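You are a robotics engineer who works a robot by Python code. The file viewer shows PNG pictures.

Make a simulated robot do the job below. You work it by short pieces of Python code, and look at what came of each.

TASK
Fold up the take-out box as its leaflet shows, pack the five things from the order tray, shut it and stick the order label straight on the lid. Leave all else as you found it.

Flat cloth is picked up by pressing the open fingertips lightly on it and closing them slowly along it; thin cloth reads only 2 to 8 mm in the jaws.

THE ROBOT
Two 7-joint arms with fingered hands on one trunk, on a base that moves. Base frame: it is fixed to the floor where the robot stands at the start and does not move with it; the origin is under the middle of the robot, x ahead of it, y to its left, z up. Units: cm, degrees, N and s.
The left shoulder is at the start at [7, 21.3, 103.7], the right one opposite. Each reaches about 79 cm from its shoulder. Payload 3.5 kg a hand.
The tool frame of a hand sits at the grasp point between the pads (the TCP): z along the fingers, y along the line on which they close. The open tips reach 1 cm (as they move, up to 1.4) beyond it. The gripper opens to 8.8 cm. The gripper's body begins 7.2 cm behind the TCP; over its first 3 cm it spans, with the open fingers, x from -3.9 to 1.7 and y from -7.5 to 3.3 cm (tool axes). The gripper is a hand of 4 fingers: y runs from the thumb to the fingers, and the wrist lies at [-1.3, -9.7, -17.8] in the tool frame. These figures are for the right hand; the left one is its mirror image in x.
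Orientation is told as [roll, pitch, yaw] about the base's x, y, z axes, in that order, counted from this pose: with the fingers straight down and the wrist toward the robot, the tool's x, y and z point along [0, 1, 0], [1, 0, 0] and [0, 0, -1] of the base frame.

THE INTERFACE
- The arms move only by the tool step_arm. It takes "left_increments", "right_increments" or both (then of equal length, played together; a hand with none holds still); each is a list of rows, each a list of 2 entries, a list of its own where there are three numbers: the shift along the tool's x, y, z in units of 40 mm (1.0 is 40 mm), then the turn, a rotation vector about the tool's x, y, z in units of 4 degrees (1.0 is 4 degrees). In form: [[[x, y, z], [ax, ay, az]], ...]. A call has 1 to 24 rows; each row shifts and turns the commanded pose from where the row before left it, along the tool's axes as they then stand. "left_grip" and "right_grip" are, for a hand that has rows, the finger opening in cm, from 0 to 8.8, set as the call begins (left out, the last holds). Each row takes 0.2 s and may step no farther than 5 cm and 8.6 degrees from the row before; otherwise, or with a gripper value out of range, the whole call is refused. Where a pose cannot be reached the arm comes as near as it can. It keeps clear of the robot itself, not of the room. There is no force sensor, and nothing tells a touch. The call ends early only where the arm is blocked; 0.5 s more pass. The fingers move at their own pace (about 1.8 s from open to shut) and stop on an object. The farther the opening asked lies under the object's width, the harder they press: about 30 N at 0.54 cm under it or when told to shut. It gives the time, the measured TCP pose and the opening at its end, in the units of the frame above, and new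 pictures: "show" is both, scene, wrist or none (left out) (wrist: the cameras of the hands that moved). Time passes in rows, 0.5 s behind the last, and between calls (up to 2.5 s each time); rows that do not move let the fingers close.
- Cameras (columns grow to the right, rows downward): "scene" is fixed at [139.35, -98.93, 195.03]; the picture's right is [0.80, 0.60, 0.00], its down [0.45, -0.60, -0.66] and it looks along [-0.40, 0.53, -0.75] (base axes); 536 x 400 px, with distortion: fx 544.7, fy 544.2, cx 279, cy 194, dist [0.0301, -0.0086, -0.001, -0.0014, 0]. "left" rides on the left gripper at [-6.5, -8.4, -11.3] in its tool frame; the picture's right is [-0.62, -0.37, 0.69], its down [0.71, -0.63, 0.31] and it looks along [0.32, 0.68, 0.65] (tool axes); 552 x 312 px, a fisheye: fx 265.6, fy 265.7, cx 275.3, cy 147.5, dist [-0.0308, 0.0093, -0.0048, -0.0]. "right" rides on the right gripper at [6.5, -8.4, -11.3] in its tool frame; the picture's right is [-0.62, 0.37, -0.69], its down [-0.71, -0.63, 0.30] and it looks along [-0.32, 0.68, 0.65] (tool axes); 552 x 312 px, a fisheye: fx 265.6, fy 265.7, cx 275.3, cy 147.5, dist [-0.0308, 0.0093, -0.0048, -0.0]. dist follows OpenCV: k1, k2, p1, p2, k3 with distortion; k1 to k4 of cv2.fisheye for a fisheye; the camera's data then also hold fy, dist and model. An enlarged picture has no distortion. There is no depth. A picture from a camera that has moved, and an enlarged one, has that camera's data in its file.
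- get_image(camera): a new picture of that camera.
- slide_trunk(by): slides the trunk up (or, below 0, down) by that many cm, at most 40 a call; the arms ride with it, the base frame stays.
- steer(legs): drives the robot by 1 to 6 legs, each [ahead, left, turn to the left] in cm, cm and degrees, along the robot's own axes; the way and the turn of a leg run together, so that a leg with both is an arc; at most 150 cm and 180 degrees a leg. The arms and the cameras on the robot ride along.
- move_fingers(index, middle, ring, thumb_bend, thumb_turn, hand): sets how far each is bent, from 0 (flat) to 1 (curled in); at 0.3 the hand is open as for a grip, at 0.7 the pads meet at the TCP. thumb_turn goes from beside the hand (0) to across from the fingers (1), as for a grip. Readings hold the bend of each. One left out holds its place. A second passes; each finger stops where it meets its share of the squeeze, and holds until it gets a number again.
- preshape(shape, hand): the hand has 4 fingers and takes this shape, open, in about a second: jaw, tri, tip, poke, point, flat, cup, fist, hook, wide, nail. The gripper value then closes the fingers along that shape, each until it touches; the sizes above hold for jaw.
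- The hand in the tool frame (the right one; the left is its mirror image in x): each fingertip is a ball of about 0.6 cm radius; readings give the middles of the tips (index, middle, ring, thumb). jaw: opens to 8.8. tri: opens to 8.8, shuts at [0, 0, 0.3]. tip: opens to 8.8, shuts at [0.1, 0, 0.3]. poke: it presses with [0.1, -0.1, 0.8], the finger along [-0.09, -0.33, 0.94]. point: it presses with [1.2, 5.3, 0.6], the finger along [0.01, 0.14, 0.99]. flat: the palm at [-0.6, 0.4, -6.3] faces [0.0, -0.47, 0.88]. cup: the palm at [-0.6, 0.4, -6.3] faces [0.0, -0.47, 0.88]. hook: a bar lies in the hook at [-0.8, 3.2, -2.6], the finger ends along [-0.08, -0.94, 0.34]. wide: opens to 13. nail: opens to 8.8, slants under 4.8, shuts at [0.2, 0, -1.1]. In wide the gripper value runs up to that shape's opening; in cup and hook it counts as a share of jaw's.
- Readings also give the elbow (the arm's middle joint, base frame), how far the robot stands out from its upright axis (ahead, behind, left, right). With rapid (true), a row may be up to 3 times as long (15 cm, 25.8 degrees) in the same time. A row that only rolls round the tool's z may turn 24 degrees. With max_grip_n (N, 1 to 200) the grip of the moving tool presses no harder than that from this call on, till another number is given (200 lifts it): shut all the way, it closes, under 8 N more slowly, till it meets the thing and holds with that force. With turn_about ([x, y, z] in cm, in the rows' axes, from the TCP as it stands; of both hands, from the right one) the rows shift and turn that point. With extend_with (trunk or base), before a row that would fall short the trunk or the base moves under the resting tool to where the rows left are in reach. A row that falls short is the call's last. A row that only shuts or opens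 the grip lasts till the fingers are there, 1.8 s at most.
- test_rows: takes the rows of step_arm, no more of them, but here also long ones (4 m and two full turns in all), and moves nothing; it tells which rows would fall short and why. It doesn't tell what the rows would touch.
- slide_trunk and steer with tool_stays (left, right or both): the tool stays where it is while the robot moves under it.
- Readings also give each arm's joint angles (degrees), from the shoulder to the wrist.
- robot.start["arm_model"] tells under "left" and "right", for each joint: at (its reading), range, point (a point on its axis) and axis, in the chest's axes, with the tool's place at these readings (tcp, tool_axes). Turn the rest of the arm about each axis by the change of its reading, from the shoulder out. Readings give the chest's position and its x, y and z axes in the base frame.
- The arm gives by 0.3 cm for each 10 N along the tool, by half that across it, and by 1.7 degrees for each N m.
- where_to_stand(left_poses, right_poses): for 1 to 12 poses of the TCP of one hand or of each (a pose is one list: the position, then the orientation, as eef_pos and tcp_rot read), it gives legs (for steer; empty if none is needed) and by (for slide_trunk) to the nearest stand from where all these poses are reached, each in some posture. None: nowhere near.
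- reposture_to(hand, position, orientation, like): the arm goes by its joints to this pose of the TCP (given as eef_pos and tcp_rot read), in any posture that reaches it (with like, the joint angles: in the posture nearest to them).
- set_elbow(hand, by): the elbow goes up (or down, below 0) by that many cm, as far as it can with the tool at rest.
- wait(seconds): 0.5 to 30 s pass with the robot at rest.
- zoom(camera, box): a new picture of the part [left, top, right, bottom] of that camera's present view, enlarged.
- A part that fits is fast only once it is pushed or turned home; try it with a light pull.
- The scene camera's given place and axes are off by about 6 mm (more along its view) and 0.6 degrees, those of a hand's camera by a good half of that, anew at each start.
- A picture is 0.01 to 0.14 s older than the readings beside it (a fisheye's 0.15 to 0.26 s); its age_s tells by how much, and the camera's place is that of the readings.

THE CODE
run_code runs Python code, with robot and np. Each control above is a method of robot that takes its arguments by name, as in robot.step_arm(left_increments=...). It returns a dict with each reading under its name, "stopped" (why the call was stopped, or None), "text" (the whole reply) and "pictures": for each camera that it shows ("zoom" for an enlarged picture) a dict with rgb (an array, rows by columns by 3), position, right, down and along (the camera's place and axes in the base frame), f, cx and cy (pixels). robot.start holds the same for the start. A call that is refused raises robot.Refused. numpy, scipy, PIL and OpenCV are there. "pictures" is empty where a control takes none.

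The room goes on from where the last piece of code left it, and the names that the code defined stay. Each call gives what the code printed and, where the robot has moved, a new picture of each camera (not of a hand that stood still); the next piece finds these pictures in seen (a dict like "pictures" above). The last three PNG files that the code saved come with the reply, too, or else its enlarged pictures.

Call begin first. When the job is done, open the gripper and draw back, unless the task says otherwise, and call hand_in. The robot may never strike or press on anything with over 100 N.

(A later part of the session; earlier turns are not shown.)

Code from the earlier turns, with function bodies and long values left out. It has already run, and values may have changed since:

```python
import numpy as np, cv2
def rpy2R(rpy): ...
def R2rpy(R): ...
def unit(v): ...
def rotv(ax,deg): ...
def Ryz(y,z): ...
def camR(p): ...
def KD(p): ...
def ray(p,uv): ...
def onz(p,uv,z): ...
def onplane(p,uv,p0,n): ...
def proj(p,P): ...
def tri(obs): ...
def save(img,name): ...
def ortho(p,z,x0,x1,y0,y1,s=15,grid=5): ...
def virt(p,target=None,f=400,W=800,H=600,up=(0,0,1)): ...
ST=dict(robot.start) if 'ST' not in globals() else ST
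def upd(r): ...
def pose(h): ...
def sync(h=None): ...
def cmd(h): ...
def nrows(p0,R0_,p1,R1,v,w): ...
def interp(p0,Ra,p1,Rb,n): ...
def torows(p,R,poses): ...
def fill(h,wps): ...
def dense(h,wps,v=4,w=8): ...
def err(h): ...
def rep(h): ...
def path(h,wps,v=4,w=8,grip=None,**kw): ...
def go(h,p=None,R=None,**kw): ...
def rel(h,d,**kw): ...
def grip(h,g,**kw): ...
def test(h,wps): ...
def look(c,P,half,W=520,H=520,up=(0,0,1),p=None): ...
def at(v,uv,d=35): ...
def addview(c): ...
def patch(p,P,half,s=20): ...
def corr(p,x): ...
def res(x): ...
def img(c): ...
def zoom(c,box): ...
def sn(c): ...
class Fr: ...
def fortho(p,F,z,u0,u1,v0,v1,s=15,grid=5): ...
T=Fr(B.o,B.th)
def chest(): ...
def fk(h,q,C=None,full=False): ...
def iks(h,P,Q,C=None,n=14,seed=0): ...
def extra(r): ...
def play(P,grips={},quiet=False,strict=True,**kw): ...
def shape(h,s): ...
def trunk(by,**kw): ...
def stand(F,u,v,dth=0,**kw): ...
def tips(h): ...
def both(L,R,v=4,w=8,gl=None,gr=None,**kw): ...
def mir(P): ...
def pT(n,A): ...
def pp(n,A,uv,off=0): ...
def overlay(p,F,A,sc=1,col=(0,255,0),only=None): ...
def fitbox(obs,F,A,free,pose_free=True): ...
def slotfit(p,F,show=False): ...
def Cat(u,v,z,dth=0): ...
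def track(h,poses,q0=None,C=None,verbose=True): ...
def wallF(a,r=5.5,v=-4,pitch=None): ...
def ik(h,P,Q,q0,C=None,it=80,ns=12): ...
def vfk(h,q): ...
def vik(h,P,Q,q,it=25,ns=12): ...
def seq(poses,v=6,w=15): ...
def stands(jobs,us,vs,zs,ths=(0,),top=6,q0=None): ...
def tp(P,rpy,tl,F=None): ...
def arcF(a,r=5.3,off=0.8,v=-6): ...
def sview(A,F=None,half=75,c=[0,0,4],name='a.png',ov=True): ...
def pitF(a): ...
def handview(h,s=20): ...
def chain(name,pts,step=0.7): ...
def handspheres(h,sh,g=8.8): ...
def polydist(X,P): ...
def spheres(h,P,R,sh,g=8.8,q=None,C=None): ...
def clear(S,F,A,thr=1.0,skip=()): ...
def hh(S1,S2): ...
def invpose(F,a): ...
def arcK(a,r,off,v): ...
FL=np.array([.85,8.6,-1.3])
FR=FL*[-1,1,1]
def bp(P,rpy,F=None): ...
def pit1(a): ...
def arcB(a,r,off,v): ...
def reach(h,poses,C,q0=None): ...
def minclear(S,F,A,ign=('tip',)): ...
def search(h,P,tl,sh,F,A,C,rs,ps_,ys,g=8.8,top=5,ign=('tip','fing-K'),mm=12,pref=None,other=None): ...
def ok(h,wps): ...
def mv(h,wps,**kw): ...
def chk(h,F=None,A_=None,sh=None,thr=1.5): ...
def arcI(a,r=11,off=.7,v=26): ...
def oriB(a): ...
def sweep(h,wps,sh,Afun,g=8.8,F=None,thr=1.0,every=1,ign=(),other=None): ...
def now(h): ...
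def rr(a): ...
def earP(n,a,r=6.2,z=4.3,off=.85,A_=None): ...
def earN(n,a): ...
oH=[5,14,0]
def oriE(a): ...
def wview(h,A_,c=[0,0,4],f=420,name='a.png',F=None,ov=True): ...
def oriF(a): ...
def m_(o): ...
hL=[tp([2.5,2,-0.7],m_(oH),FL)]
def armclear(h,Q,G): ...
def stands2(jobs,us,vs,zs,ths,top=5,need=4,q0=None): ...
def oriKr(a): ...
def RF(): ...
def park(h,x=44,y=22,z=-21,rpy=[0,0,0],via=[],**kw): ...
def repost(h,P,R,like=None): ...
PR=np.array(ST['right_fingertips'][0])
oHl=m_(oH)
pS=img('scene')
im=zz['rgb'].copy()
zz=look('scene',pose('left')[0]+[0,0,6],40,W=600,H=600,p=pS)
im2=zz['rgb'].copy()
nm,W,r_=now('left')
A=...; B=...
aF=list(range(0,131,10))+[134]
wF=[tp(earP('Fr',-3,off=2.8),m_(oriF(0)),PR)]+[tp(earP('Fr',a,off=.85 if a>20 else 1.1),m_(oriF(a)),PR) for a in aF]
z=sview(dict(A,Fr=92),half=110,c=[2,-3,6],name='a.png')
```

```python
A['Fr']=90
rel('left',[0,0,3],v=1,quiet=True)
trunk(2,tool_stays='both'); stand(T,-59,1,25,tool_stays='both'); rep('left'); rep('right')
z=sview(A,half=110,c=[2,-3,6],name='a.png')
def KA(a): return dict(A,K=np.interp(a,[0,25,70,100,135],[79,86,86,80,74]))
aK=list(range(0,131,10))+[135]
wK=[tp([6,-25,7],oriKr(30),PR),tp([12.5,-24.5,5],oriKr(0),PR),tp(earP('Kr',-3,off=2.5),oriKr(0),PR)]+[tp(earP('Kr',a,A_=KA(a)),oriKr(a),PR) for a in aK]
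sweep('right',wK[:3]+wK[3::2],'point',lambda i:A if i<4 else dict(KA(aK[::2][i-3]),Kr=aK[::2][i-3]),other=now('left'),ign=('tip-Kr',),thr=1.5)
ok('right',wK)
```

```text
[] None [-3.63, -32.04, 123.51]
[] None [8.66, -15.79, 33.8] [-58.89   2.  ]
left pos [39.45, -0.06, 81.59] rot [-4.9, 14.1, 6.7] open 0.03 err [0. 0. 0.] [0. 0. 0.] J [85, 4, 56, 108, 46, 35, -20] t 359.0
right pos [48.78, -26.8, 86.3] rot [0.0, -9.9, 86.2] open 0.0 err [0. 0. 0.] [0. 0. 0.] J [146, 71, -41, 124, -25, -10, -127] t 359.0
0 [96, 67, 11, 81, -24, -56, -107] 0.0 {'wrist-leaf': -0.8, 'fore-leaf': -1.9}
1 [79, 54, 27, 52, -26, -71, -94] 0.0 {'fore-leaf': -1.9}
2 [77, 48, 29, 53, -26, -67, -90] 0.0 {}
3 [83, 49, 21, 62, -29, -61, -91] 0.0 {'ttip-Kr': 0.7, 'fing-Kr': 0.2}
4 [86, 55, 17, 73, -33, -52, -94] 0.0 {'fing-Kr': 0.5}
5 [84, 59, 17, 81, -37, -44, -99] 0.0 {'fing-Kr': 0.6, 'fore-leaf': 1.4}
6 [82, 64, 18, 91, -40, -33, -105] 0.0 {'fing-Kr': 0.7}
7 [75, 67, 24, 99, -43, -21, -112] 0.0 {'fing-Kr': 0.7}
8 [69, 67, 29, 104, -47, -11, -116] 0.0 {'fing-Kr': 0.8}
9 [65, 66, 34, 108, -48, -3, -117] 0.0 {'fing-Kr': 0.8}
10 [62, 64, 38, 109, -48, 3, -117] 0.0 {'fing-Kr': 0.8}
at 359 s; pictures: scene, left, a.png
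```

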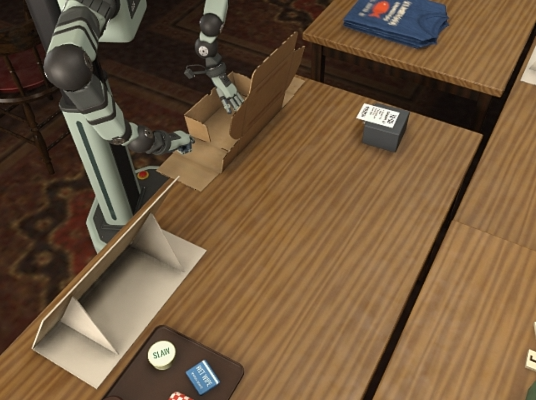

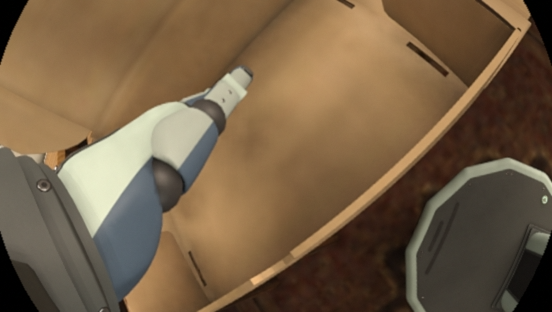

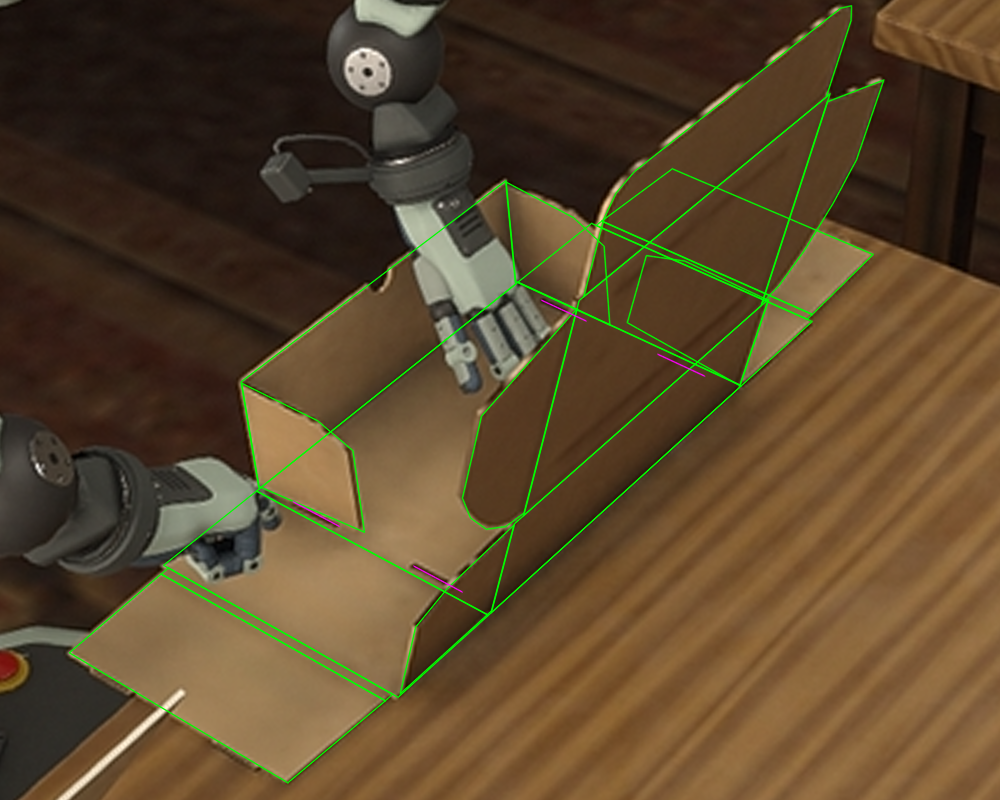

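```python
def oriKr(a): return [np.interp(a,[0,45,90,145],[25,15,5,5]),np.interp(a,[0,45,90],[-2,-10,-22]),np.interp(a,[0,45,90,145],[100,90,75,60])]
wK=[tp([5,-23,7],[10,8,82],PR),tp([12.5,-23.2,5],[22,8,95],PR),tp(earP('Kr',-3,off=2.5),oriKr(0),PR)]+[tp(earP('Kr',a,A_=KA(a)),oriKr(a),PR) for a in aK]
sweep('right',wK[:3]+wK[3::2],'point',lambda i:A if i<4 else dict(KA(aK[::2][i-3]),Kr=aK[::2][i-3]),other=now('left'),ign=('tip-Kr',),thr=2.5)
ok('right',wK)
```

```text
0 [125, 47, -21, 113, -21, -15, -97] 0.0 {}
1 [101, 43, -2, 72, -26, -51, -84] 0.0 {'fing-Kr': 1.0}
2 [81, 44, 19, 53, -31, -65, -82] 0.0 {'fing-Kr': 2.0}
3 [87, 44, 12, 62, -32, -59, -83] 0.0 {'thumb-Kr': 1.8, 'ttip-Kr': 0.7, 'fing-Kr': 0.3}
4 [94, 48, 4, 77, -35, -46, -88] 0.0 {'ttip-Kr': 1.5, 'fing-Kr': 0.4}
5 [98, 51, 0, 89, -36, -35, -95] 0.0 {'ttip-Kr': 2.1, 'fing-Kr': 0.5}
6 [97, 56, 1, 98, -39, -24, -102] 0.0 {'fing-Kr': 0.5}
7 [90, 62, 8, 104, -42, -14, -110] 0.0 {'fing-Kr': 0.6}
8 [83, 64, 15, 109, -45, -5, -114] 0.0 {'fing-Kr': 0.7}
9 [79, 63, 21, 112, -45, 3, -114] 0.0 {'fing-Kr': 0.7}
10 [76, 62, 26, 113, -45, 9, -113] 0.0 {'fing-Kr': 0.7}
at 359 s; pictures: scene
```

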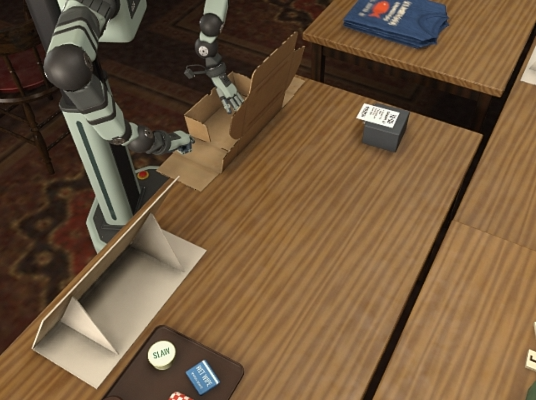

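```python
mv('left',[tp([3,1,-0.9],oHl,FL)],v=1)
for w_ in wK[:3]:
    mv('right',[w_],v=2,w=6); print(chk('right',thr=4))
mv('right',wK[3:],v=1.2,w=5); a1=wview('right',dict(KA(135),Kr=130),c=[4,-10,4],name='b.png')
mv('right',[tp(earP('Kr',a),oriKr(a),PR) for a in range(125,69,-10)],v=1.5,w=5)
mv('right',[tp([2,-20,9],[0,-5,75],PR)],v=2.5)
z=sview(dict(A,Kr=92),half=110,c=[2,-3,6],name='a.png')
```

```text
left pos [39.77, -0.44, 78.63] rot [-4.8, 12.2, 6.6] open 0.03 err [ 0.03 -0.21  0.3 ] [ 0.4 -1.8  0.3] J [82, 3, 52, 103, 39, 38, -24] t 360.3
right pos [53.94, -27.12, 85.83] rot [9.9, 8.1, 88.3] open 0.0 err [ 0.02  0.12 -0.02] [-0.1 -0.1  0. ] J [133, 62, -11, 114, 2, -16, -106] t 361.7
{}
right pos [62.63, -26.0, 83.66] rot [22.2, 8.1, 101.3] open 0.0 err [0.14 0.29 0.07] [-0.1  0.2 -0. ] J [102, 49, 11, 75, -2, -52, -99] t 363.2
{'fing-Kr': 2.3, 'tip-Kr': 2.1}
right pos [62.43, -21.9, 81.26] rot [24.9, -2.2, 106.5] open 0.0 err [-0.15  0.08  0.02] [ 0.2 -0.   0.2] J [84, 46, 27, 58, -11, -65, -97] t 364.3
{'thumb-Kr': 3.2, 'ttip-Kr': 2.6, 'fing-Kr': 2.1, 'tip-Kr': 1.9, 'tip-table': 3.5}
right pos [51.36, -13.15, 81.95] rot [5.1, -22.1, 69.1] open 0.0 err [0.2  0.09 0.18] [0.1 0.1 0.1] J [77, 64, 27, 115, -42, 9, -114] t 370.3
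right pos [52.06, -19.56, 82.11] rot [8.5, -18.1, 86.4] open 8.06 err [-0.12  0.03  0.18] [0.1 0.2 0.2] J [95, 71, 15, 106, -25, -20, -114] t 372.2
right pos [49.95, -24.66, 87.11] rot [-0.1, -4.9, 81.4] open 8.06 err [-0.02  0.03  0.24] [-0.1 -0.1  0.1] J [114, 111, 35, 129, 34, 2, -129] t 373.7
at 374 s; pictures: scene, right, left, b.png, a.png
```

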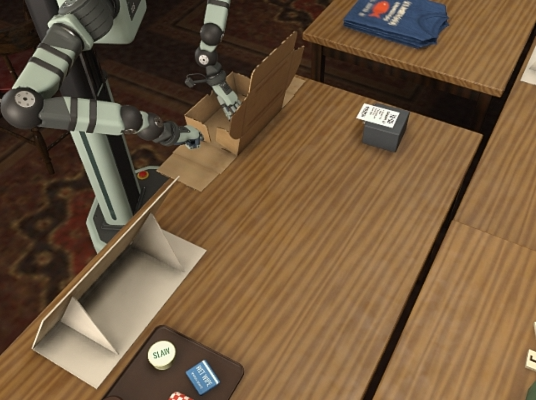

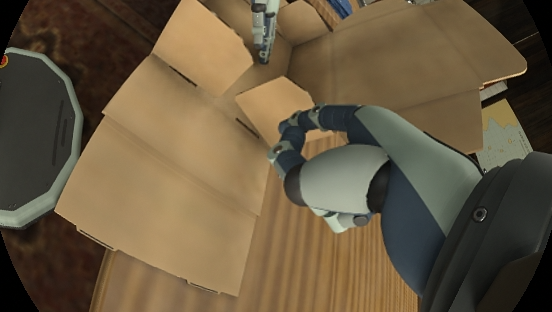

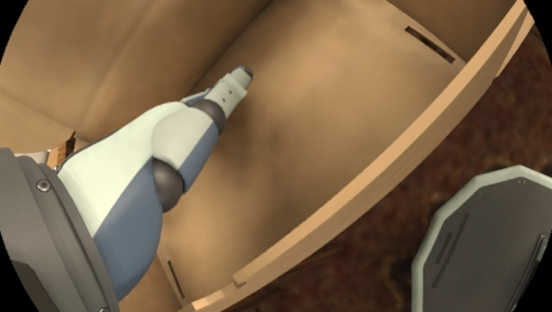

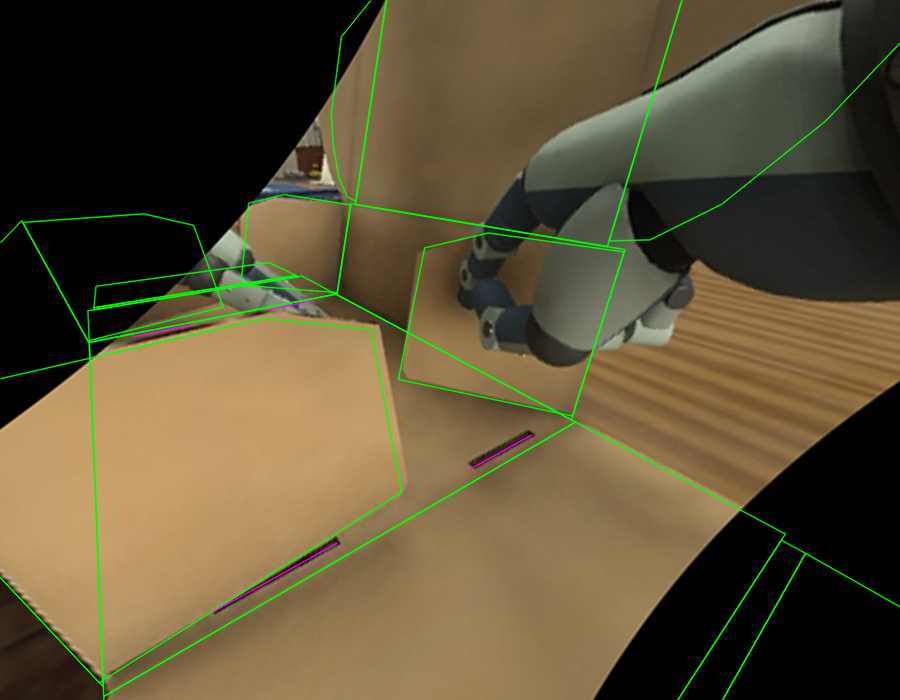

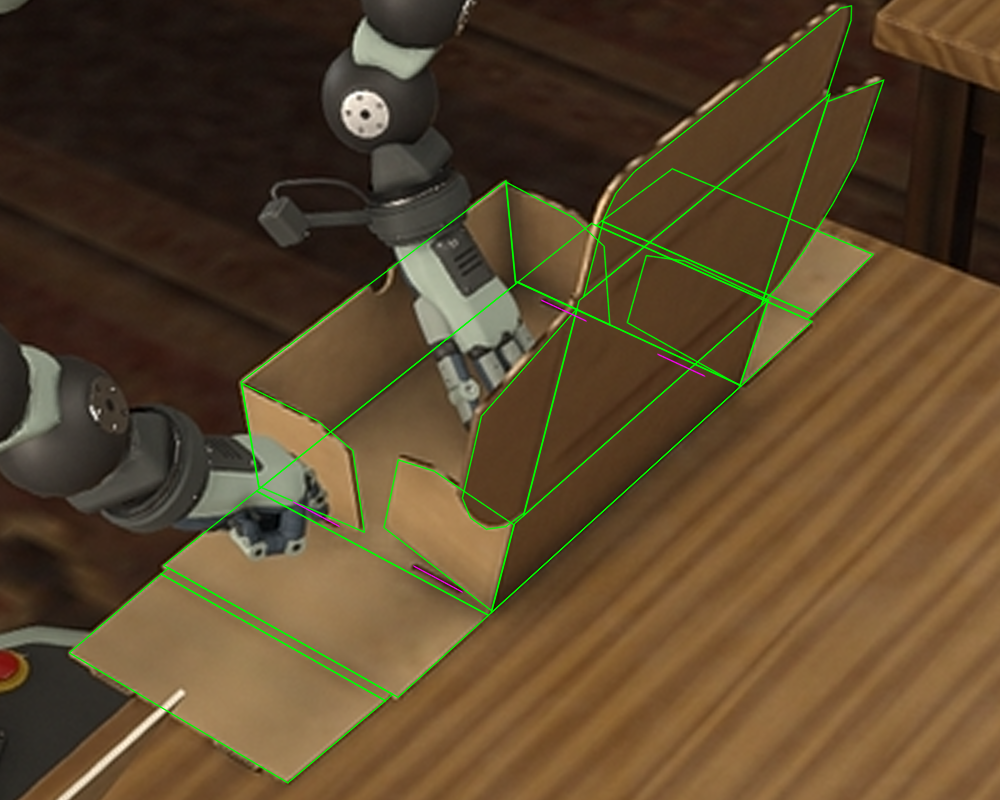

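```python
A.update(Kr=92,K=79)
Sh=now('left'); Cn=chest()
for P,AA in(([15.3,-15,19],A),([10.5,-15,19],dict(A,K=88))):
    print(P); search('right',P,PR,'point',B,AA,Cn,(0,15,30),(-45,-30,-15,0),range(75,136,15),ign=('tip','fing-D'),top=5,other=Sh,pref=lambda R:-4*(R@unit([0,-.3,1]))[0])
```

```text
[15.3, -15, 19]
    26.9 ((30, 0, 90), 43, 2.2, 'thumb-Dr')
    26.9 ((30, -15, 90), 39, 2.4, 'thumb-Dr')
    26.9 ((30, -30, 90), 34, 2.5, 'fore-leaf')
    26.6 ((30, 0, 105), 35, 2.9, 'ttip-Dr')
    26.2 ((15, -30, 105), 33, 2.8, 'ttip-Dr')
[10.5, -15, 19]
    26.8 ((30, -15, 105), 39, 1.7, 'ttip-Dr')
    26.2 ((30, -30, 105), 27, 1.8, 'ttip-Dr')
    26.1 ((30, 0, 120), 35, 2.1, 'ttip-Dr')
    25.8 ((0, -45, 120), 30, 1.6, 'ttip-Dr')
    25.8 ((15, -15, 120), 42, 1.8, 'ttip-Dr')
at 374 s; pictures: none, as the robot has not moved
```

```python
o=[28,0,100]
wp=[tp([5,-21.5,12],[10,8,80],PR),tp([11,-22.5,17],[25,8,90],PR),tp([15.8,-22,18.5],[28,8,98],PR),tp([15.8,-15,19],o,PR)]
sweep('right',wp,'point',A,other=Sh,thr=2.5)
if ok('right',wp+[tp([10.4,-15,19],o,PR)]):
    for w_ in wp: mv('right',[w_],v=2,w=6,quiet=True); print(chk('right',thr=3))
    mv('right',[tp([10.4,-15,19],o,PR)],v=0.6); mv('right',[tp([13.5,-15,19],o,PR)],v=1.5)
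z=sview(dict(A,K=88),half=120,c=[2,-3,10],name='a.png')
```

```text
0 [107, 92, 55, 119, 52, -12, -112] 0.0 {}
1 [115, 69, 45, 86, 60, -46, -122] 0.0 {'fing-Dr': 2.3, 'tip-Dr': 2.3}
2 [114, 47, 23, 66, 42, -72, -121] 0.0 {'fing-Dr': 2.1, 'tip-Dr': 2.0}
3 [110, 45, 28, 66, 22, -73, -105] 0.0 {'tip-Dr': 2.3}
{}
{'fing-Dr': 2.2, 'tip-Dr': 2.2}
{'tip-Dr': 2.9}
{'ttip-Dr': 2.8, 'fing-Dr': 2.4, 'tip-Dr': 2.0}
right pos [59.64, -18.12, 96.61] rot [27.9, 0.4, 106.2] open 8.06 err [-0.23  0.04 -0.13] [-0.4 -0.2 -0.1] J [105, 58, 54, 82, 58, -55, -123] t 381.7
right pos [62.75, -17.85, 96.61] rot [27.9, 0.1, 106.2] open 8.06 err [-0.2  -0.02 -0.13] [-0.1 -0.1 -0.1] J [105, 51, 49, 70, 57, -63, -128] t 382.8
at 383 s; pictures: scene, right, a.png
```

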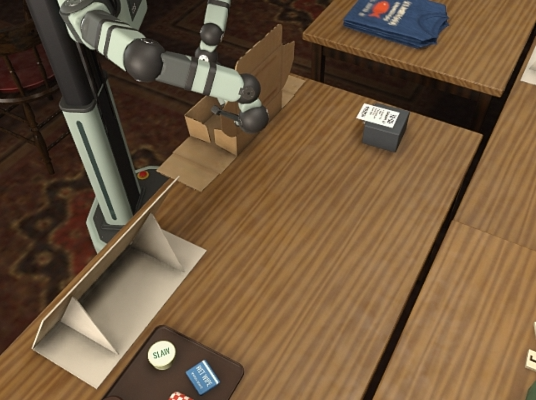

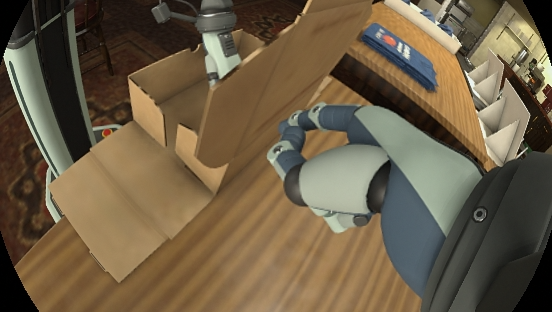

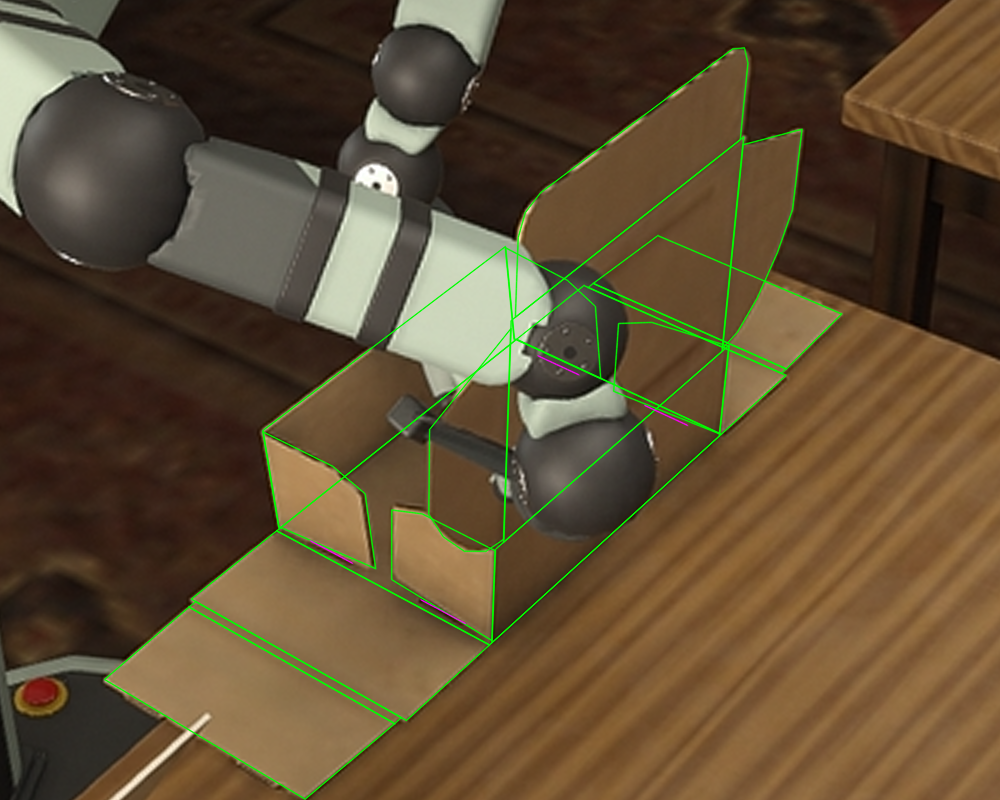

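```python
A['K']=88
mv('right',[tp([14.5,-22.5,18.5],[28,8,98],PR),tp([5,-24,16],[15,8,80],PR),tp([-4,-27,16],[5,0,55],PR)],v=2.5,w=6); print(chk('right',thr=4))
rel('left',[0,0,3],v=0.7,quiet=True)
IX={'right':np.array([1.0,8.0,-1.7]),'left':np.array([-.9,7.8,-1.6])}
def sideP(s,a,r=6,off=.9,u=-6.5):
    c,n=np.cos(np.radians(a)),np.sin(np.radians(a)); return [u,s*(13.3+r*c+off*n),r*n-off*c]
def topP(s,phi,aS=90,r=4,off=.9,u=-6.2):
    return pp('I'+'rl'[s>0],{'S'+'rl'[s>0]:aS,'G'+'rl'[s>0]:phi/2,'I'+'rl'[s>0]:phi/2},(u,s*(22.35+r)),-off)
def sidejob(h):
    s=1 if h=='left' else -1; t=IX[h]; u0=-7.0 if s>0 else -6.5
    def o(z): return [0,np.interp(z,[0,6,12],[-33,-28,-22]),0]
    P=[[-13,s*19.3,6],[-13,s*19.3,-2],[u0,s*19.3,-2]]+[sideP(s,a,u=u0 if a<30 else -6.3) for a in range(0,91,15)]
    P2=[[-6.2,s*14.5,9.5]]+[topP(s,f,np.interp(f,[0,60,110],[89,86,78])) for f in range(0,111,15)]
    return [tp(p,o(p[2]),t) for p in P],[tp(p,o(p[2]),t) for p in P2]
r1,r2=sidejob('right'); l1,l2=sidejob('left')
hL=[tp([3,5,-0.7],m_(oH),FL)]; hR=[tp([3,-5,-0.7],oH,FR)]
stands2({'right':r1+r2,'left':hL},range(-92,-65,4),range(0,41,5),(103,109,115,121),(-40,-30,-15,0),top=4)
stands2({'left':l1+l2,'right':hR},range(-92,-65,4),range(-15,26,5),(103,109,115,121),(40,30,15,0),top=4)
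```

```text
right hand would fall short: row 3 (row 3: joint 4 at its end (1 is at the shoulder); short by 2.4 cm and 6.0 degrees; no clear posture reaches the last pose from here; it does with the base 7.1 cm ahead and 7.1 to the left; it does with the tool turned by [-4.0, 14.0, 1.0] degrees about the base axes; with extend_with the robot looks for a place from which the rows are in reach)
Traceback (most recent call last):
  File "code89", line 3, in <module>
    mv('right',[tp([14.5,-22.5,18.5],[28,8,98],PR),tp([5,-24,16],[15,8,80],PR),tp([-4,-27,16],[5,0,55],PR)],v=2.5,w=6); print(chk('right',thr=4))
    ~~^^^^^^^^^^^^^^^^^^^^^^^^^^^^^^^^^^^^^^^^^^^^^^^^^^^^^^^^^^^^^^^^^^^^^^^^^^^^^^^^^^^^^^^^^^^^^^^^^^^^^^^^^^^^^^^^
  File "code48", line 9, in mv
    if not ok(h,wps): raise RuntimeError('not in reach; nothing moved')
                      ^^^^^^^^^^^^^^^^^^^^^^^^^^^^^^^^^^^^^^^^^^^^^^^^^
RuntimeError: not in reach; nothing moved
at 383 s; pictures: scene
```

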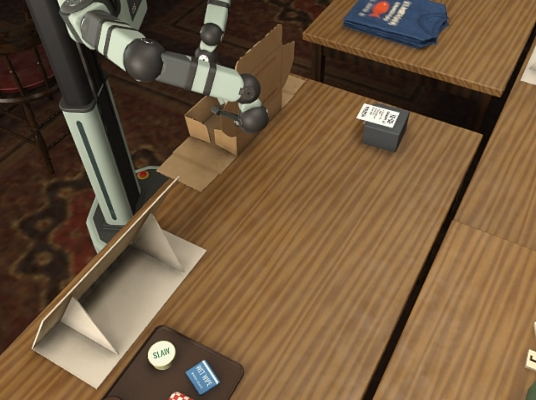

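```python
wp=[tp([14.5,-22.5,18.5],[28,8,98],PR),tp([5,-24,16],[15,10,80],PR)]
sweep('right',wp,'point',A,thr=2.5)
mv('right',wp,v=2.5,w=6); print(chk('right',thr=4))
rel('left',[0,0,3],v=0.7,quiet=True)
IX={'right':np.array([1.0,8.0,-1.7]),'left':np.array([-.9,7.8,-1.6])}
def sideP(s,a,r=6,off=.9,u=-6.5):
    c,n=np.cos(np.radians(a)),np.sin(np.radians(a)); return [u,s*(13.3+r*c+off*n),r*n-off*c]
def topP(s,phi,aS=90,r=4,off=.9,u=-6.2):
    return pp('I'+'rl'[s>0],{'S'+'rl'[s>0]:aS,'G'+'rl'[s>0]:phi/2,'I'+'rl'[s>0]:phi/2},(u,s*(22.35+r)),-off)
def sidejob(h):
    s=1 if h=='left' else -1; t=IX[h]; u0=-7.0 if s>0 else -6.5
    def o(z): return [0,np.interp(z,[0,6,12],[-33,-28,-22]),0]
    P=[[-13,s*19.3,6],[-13,s*19.3,-2],[u0,s*19.3,-2]]+[sideP(s,a,u=u0 if a<30 else -6.3) for a in range(0,91,15)]
    P2=[[-6.2,s*14.5,9.5]]+[topP(s,f,np.interp(f,[0,60,110],[89,86,78])) for f in range(0,111,15)]
    return [tp(p,o(p[2]),t) for p in P],[tp(p,o(p[2]),t) for p in P2]
r1,r2=sidejob('right'); l1,l2=sidejob('left')
hL=[tp([3,5,-0.7],m_(oH),FL)]; hR=[tp([3,-5,-0.7],oH,FR)]
stands2({'right':r1+r2,'left':hL},range(-92,-65,4),range(0,41,5),(103,109,115,121),(-40,-30,-15,0),top=4)
stands2({'left':l1+l2,'right':hR},range(-92,-65,4),range(-15,26,5),(103,109,115,121),(40,30,15,0),top=4)
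```

```text
0 [119, 49, 19, 72, 37, -69, -117] 0.0 {}
1 [166, 62, -24, 119, 21, -28, -99] 0.0 {}
right pos [53.64, -28.19, 94.82] rot [14.9, 10.2, 86.2] open 8.06 err [-0.18  0.08 -0.1 ] [-0.2 -0.1 -0.1] J [126, 95, 49, 117, 69, -19, -111] t 385.1
{}
[-84.0, 30.0, 109.0, -30.0] margin 39 clr 37.4 | r 39 [102, 32, 28, 105, -26, 36, -73]->[96, 24, 58, 100, 9, 40, -63] | l 40 [112, 17, 37, 85, 44, -1, 9]->[112, 17, 37, 85, 44, -1, 9]
[-84.0, 35.0, 103.0, -40.0] margin 38 clr 37.4 | r 38 [106, 28, 40, 96, -12, 21, -67]->[100, 17, 65, 90, 15, 24, -63] | l 39 [124, 21, 30, 91, 45, -7, 15]->[124, 21, 30, 91, 45, -7, 15]
[-80.0, 30.0, 109.0, -40.0] margin 38 clr 37.4 | r 39 [99, 27, 35, 105, -24, 33, -77]->[93, 18, 62, 100, 9, 39, -67] | l 38 [120, 28, 29, 106, 43, 8, 19]->[120, 28, 29, 106, 43, 8, 19]
[-88.0, 30.0, 103.0, -30.0] margin 38 clr 37.4 | r 40 [109, 32, 38, 104, -9, 31, -64]->[102, 20, 64, 93, 20, 32, -56] | l 38 [117, 15, 34, 77, 43, -13, 4]->[117, 15, 34, 77, 43, -13, 4]
[-84.0, 0.0, 109.0, 30.0] margin 40 clr 39.1 | l 40 [101, 28, 33, 104, -23, 34, -74]->[94, 20, 61, 98, 10, 38, -64] | r 41 [116, 23, 33, 94, 43, 3, 13]->[116, 23, 33, 94, 43, 3, 13]
[-88.0, 0.0, 103.0, 30.0] margin 38 clr 40.1 | l 38 [107, 28, 42, 101, -8, 29, -65]->[100, 16, 66, 91, 20, 30, -58] | r 41 [122, 21, 31, 87, 43, -9, 8]->[122, 21, 31, 87, 43, -9, 8]
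[-84.0, -5.0, 109.0, 30.0] margin 38 clr 38.7 | l 38 [102, 31, 29, 98, -25, 26, -72]->[96, 25, 57, 96, 5, 31, -67] | r 38 [112, 15, 37, 85, 45, -1, 15]->[112, 15, 37, 85, 45, -1, 15]
[-80.0, -5.0, 109.0, 40.0] margin 37 clr 37.5 | l 37 [99, 26, 36, 97, -23, 23, -76]->[93, 18, 61, 96, 6, 30, -71] | r 38 [120, 26, 29, 106, 45, 7, 26]->[120, 26, 29, 106, 45, 7, 26]
at 387 s; pictures: scene, right, left
```

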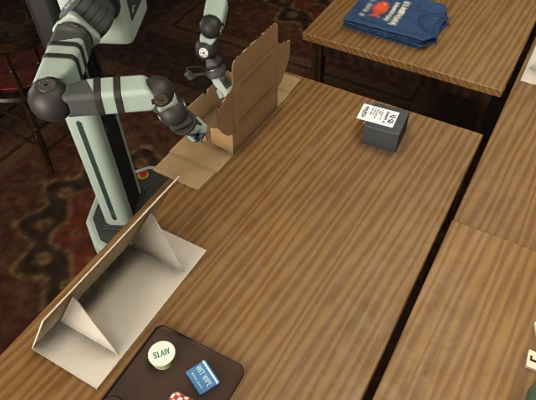

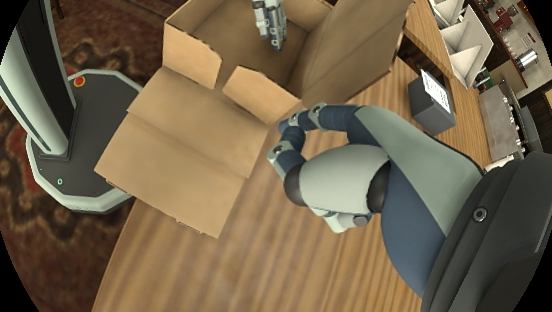

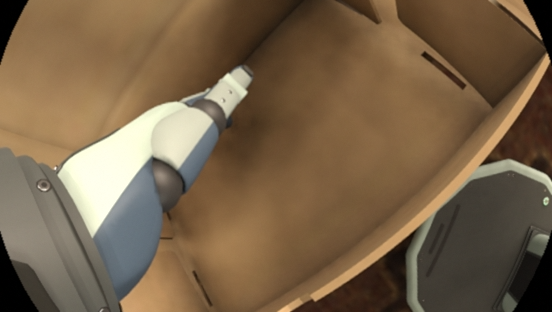

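```python
z=sview(A,half=120,c=[2,-3,10],name='a.png'); a=wview('right',A,c=[0,-10,3],f=600,name='b.png'); rep('left'); print(B.l(tips('left')))
```

```text
left pos [39.78, -0.33, 81.3] rot [-5.0, 13.9, 6.4] open 0.03 err [ 0.04 -0.1  -0.03] [ 0.  -0.1  0.1] J [86, 3, 56, 107, 45, 34, -19] t 386.6
[[ 2.81 -0.82  3.14]
 [ 3.17  1.01  2.23]
 [ 2.8   2.93  2.7 ]
 [ 0.03 -3.06  5.92]]
at 387 s; pictures: a.png, b.png
```

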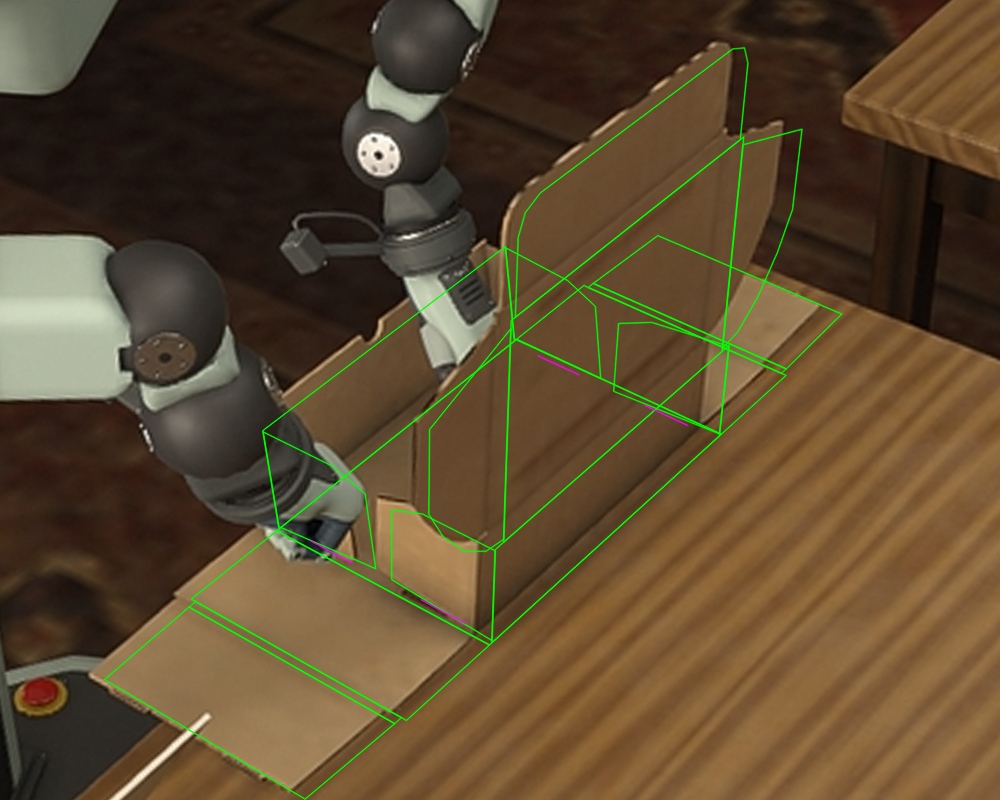

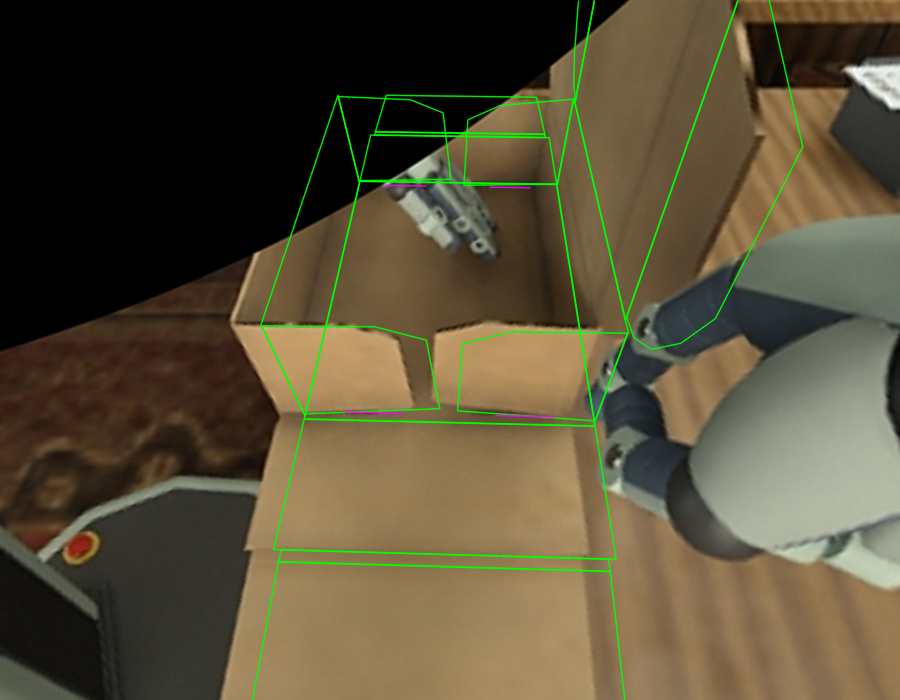

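```python
B,A=fitbox([(z,(90,675),'Ir',(-8.3,-30.45)),(z,(291,789),'Ir',(8.3,-30.45)),(z,(818,308),'Il',(8.3,30.45)),(z,(782,121),'Dl',(31.3,19.7)),(z,(378,497),'Kr',(15.35,-21.55)),(z,(485,240),'F',(-17.15,13.05)),(z,(174,595),'Sr',(-9,-21.7))],B,A,['F','K'])
mv('left',[tp([3.5,1,14],oHl,FL),tp([1,6,17],[0,10,10],FL)],v=3)
stand(T,-84,0,30)
shape('right','flat')
mv('right',[tp([-2,-14,18],[5,10,25],FR)],v=3,w=6)
mv('left',[tp([-14,17,18],[0,-10,10],FL)],v=3,w=6)
trunk(-12,tool_stays='both'); rep('left'); rep('right')
z=sview(A,half=120,c=[2,-3,10],name='a.png')
```

```text
Fr([43.85, 0.07, 78.33],7.16) T: [-21.69  12.31] -1.61 {'F': 85.0, 'K': 87.0, 'L': 0.2, 'Kl': 96.2, 'Fl': 96.0, 'Fr': 90.0, 'Kr': 92.0} res [0.2 0.3 0.8 0.3 0.9 0.  0.4]
left pos [36.16, 2.78, 95.7] rot [-0.1, 10.1, 17.1] open 0.03 err [0.12 0.01 0.16] [-0.1  0.1 -0. ] J [111, 4, 68, 134, 70, 24, 21] t 388.4
[] None [-15.2, -21.6, 39.6] [-83.35  -0.1 ]
right pos [35.87, -17.85, 96.68] rot [4.9, 10.2, 32.3] open 0.03 err [0.12 0.03 0.06] [-0.2  0.1  0.2] J [124, 70, 47, 127, 57, 19, -30] t 394.9
left pos [20.28, 11.93, 93.76] rot [-0.1, -9.9, 17.3] open 0.03 err [ 0.06 -0.02  0.2 ] [-0.1  0.1  0.1] J [102, 25, 55, 117, 34, 44, -35] t 396.7
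[] None [-15.17, -21.77, 111.43]
left pos [20.25, 11.78, 93.85] rot [-0.1, -9.9, 17.3] open 0.03 err [0. 0. 0.] [0. 0. 0.] J [119, 27, 66, 122, 52, 28, -21] t 399.1
right pos [35.77, -18.01, 96.7] rot [4.9, 10.2, 32.4] open 0.03 err [0. 0. 0.] [0. 0. 0.] J [141, 68, 56, 128, 75, 0, -24] t 399.1
at 399 s; pictures: scene, right, left, a.png
```

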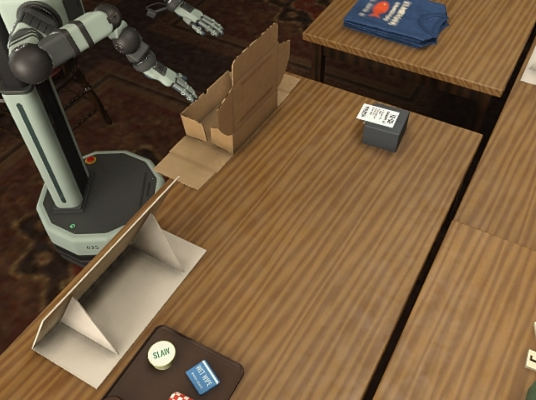

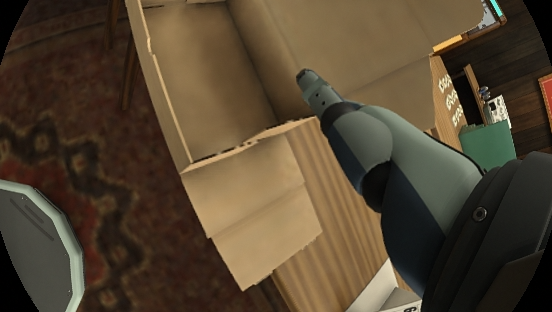

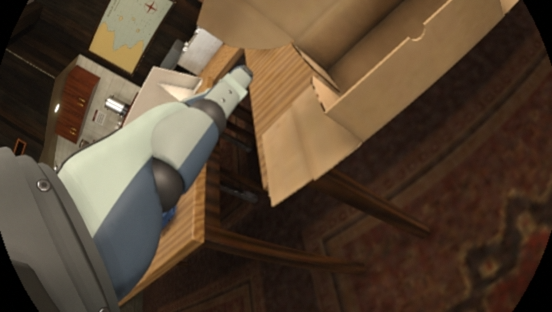

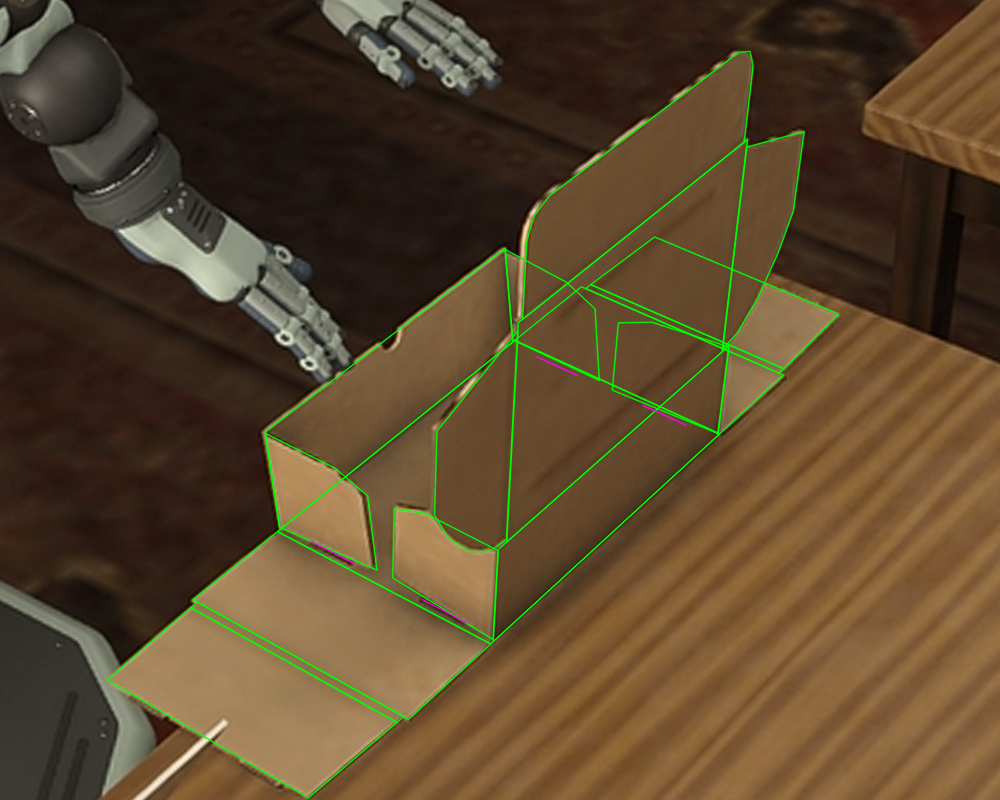

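```python
mv('right',[tp([2,-3,14],oH,FR),tp([3,-2.5,2],oH,FR)],v=3); print(chk('right'))
mv('right',[tp([3,-2.5,-0.8],oH,FR)],v=1)
rel('right',B.R@[1.8,0,0],v=0.6)
B2=Fr(B.w([1.8,0,0]),B.th)
z=sview(A,F=B2,half=120,c=[2,-3,10],name='a.png')
```

```text
right pos [38.68, -2.27, 81.04] rot [4.9, 13.9, 7.0] open 0.03 err [ 0.23 -0.11 -0.19] [-0.1 -0.1 -0.1] J [109, 27, 50, 94, 57, 9, 10] t 402.5
{'tip-base': 1.3}
right pos [38.6, -2.19, 78.83] rot [5.0, 12.4, 6.8] open 0.03 err [ 0.15 -0.03  0.4 ] [ 0.2 -1.6 -0.4] J [106, 26, 49, 94, 55, 13, 11] t 403.6
right pos [40.34, -1.81, 78.91] rot [4.9, 12.0, 6.8] open 0.03 err [0.11 0.13 0.48] [ 0.1 -2.  -0.3] J [106, 26, 48, 90, 54, 11, 8] t 404.7
at 405 s; pictures: scene, right, a.png
```

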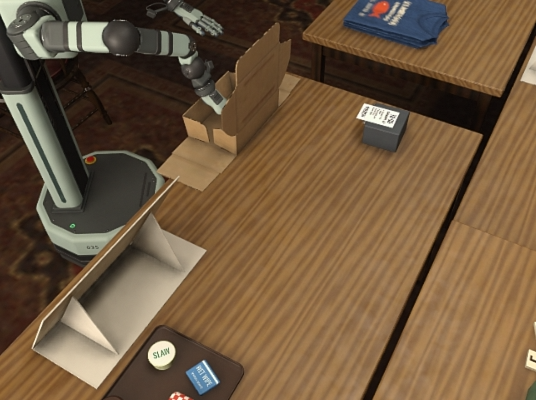

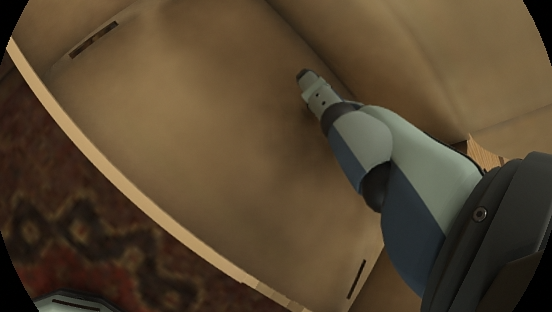

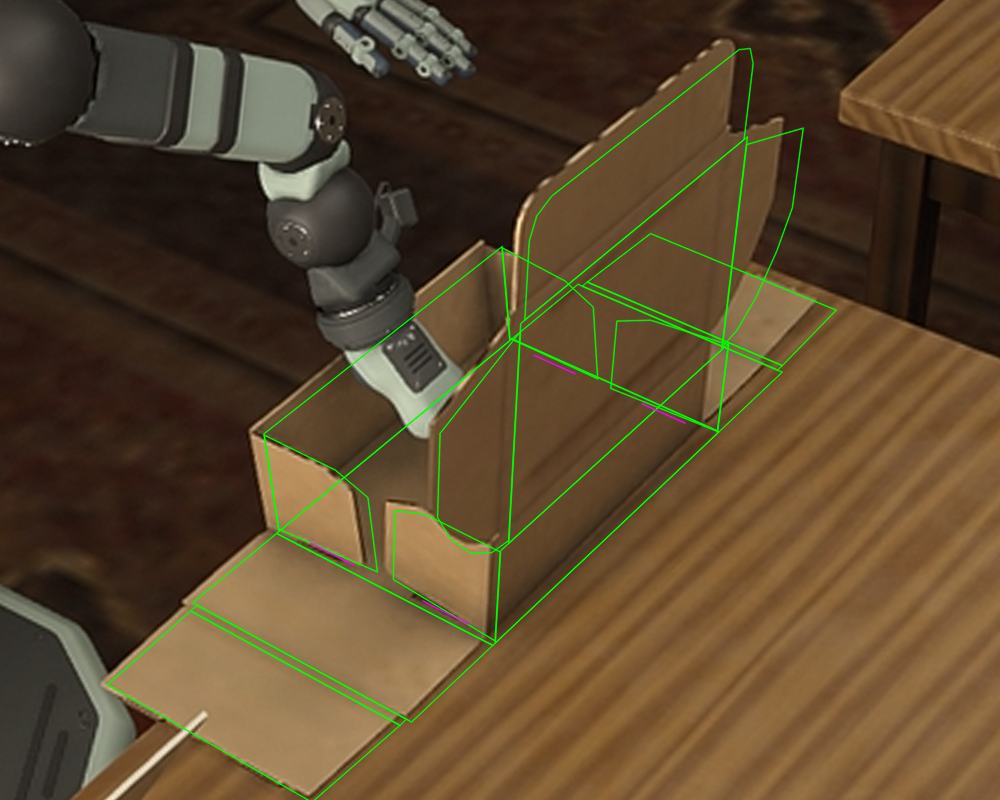

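```python
B,A=fitbox([(z,(101,685),'Ir',(-8.3,-30.45)),(z,(308,794),'Ir',(8.3,-30.45)),(z,(815,301),'Il',(8.3,30.45)),(z,(781,118),'Dl',(31.3,19.7)),(z,(387,502),'Kr',(15.35,-21.55)),(z,(483,240),'F',(-17.15,13.05)),(z,(183,603),'Sr',(-9,-21.7)),(z,(251,432),'F',(-17.15,-13.05))],B2,A,['F','K'])
IX['left']=np.array(ST['left_fingertips'][0]); print(IX['left'],'table edge',B.l(T.w([-24.5,32,0])))
l1,l2=sidejob('left')
aS=[0,0,0]+list(range(0,91,15))
sweep('left',l1,'flat',lambda i:dict(A,Sl=aS[i]),other=now('right'),thr=.8)
ok('left',l1+l2)
```

```text
Fr([44.5, 0.14, 78.33],8.64) T: [-21.03  12.29] -0.12 {'F': 84.9, 'K': 87.2, 'L': 0.2, 'Kl': 96.2, 'Fl': 96.0, 'Fr': 90.0, 'Kr': 92.0} res [0.3 0.6 0.4 0.3 0.8 0.1 0.4 0.3]
[-0.96  8.13 -2.11] table edge [-3.51 19.71  0.  ]
0 [88, 35, 45, 106, -23, 37, -87] 0.0 {}
1 [71, 28, 42, 86, -42, 31, -94] 0.0 {}
2 [71, 20, 47, 73, -32, 27, -85] 0.0 {}
3 [73, 21, 47, 75, -31, 28, -85] 0.0 {'fing-Sl': -0.1, 'tip-Sl': 0.3, 'fing-Gl': 0.2, 'tip-Gl': 0.4, 'fing-Il': 0.2, 'tip-Il': 0.3}
4 [76, 23, 47, 80, -29, 29, -85] 0.0 {'fing-Sl': 0.1, 'tip-Sl': 0.4, 'fing-Gl': 0.6}
5 [79, 23, 48, 82, -24, 30, -83] 0.0 {'ttip-Sl': 0.7, 'fing-Sl': -0.1, 'tip-Sl': 0.3}
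6 [82, 23, 49, 86, -20, 32, -81] 0.0 {'fing-Sl': -0.1, 'tip-Sl': 0.3}
7 [84, 23, 50, 90, -17, 34, -80] 0.0 {'ttip-F': 0.7, 'ttip-Fl': 0.7, 'fing-Sl': -0.1, 'tip-Sl': 0.2}
8 [85, 23, 51, 92, -14, 37, -78] 0.0 {'ttip-F': 0.1, 'ttip-Fl': 0.3, 'fing-Sl': -0.0, 'tip-Sl': 0.1}
9 [86, 22, 52, 94, -12, 39, -77] 0.0 {'ttip-F': 0.1, 'fing-F': 0.3, 'fing-Fl': 0.3, 'tip-Fl': 0.5, 'fing-Sl': 0.0, 'tip-Sl': 0.0}
at 405 s; pictures: scene
```

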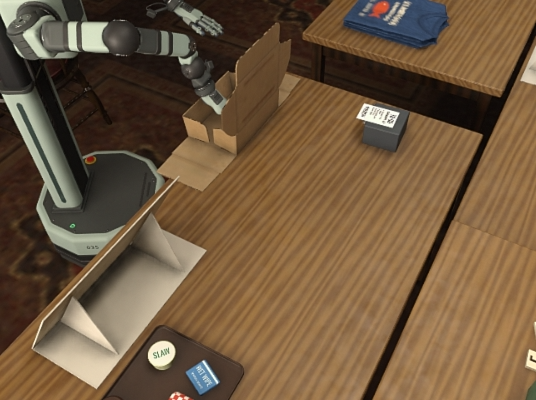

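```python
mv('left',l1[:2],v=3); mv('left',l1[2:3],v=1.5); print(B.l(tips('left')))
mv('left',l1[3:7],v=1); z=sview(dict(A,Sl=45),half=120,c=[2,3,10],name='b.png')
mv('left',l1[7:],v=1); rep('right')
a=wview('left',dict(A,Sl=89),c=[-4,12,8],f=450,name='c.png')
z=sview(dict(A,Sl=89),half=120,c=[2,3,10],name='a.png')
```

```text
left pos [22.8, 17.66, 70.13] rot [0.2, -33.0, 8.4] open 0.03 err [-0.2   0.29 -0.  ] [ 0.2  0.  -0.1] J [70, 29, 43, 86, -42, 30, -95] t 407.7
left pos [28.84, 18.41, 69.97] rot [0.1, -33.0, 8.4] open 0.03 err [-0.09  0.14 -0.16] [ 0.1  0.  -0.2] J [70, 20, 47, 72, -32, 26, -86] t 409.0
[[ -7.07  19.42  -2.16]
 [ -6.18  21.24  -2.23]
 [ -6.92  23.19  -2.19]
 [-10.9   17.03  -2.47]]
left pos [29.48, 17.45, 75.72] rot [-0.1, -30.3, 8.8] open 0.03 err [ 0.    0.23 -0.32] [-0.  -0.3  0.1] J [80, 25, 51, 86, -21, 32, -84] t 411.1
left pos [29.86, 13.47, 78.43] rot [-0.1, -28.5, 8.8] open 0.03 err [-0.02  0.21 -0.22] [-0.  -0.5  0.1] J [84, 23, 54, 94, -14, 39, -81] t 412.9
right pos [40.5, -1.92, 78.92] rot [4.8, 11.9, 6.8] open 0.03 err [0.27 0.02 0.49] [ 0.1 -2.1 -0.3] J [105, 26, 48, 89, 53, 11, 8] t 412.9
at 413 s; pictures: scene, left, b.png, c.png, a.png
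```

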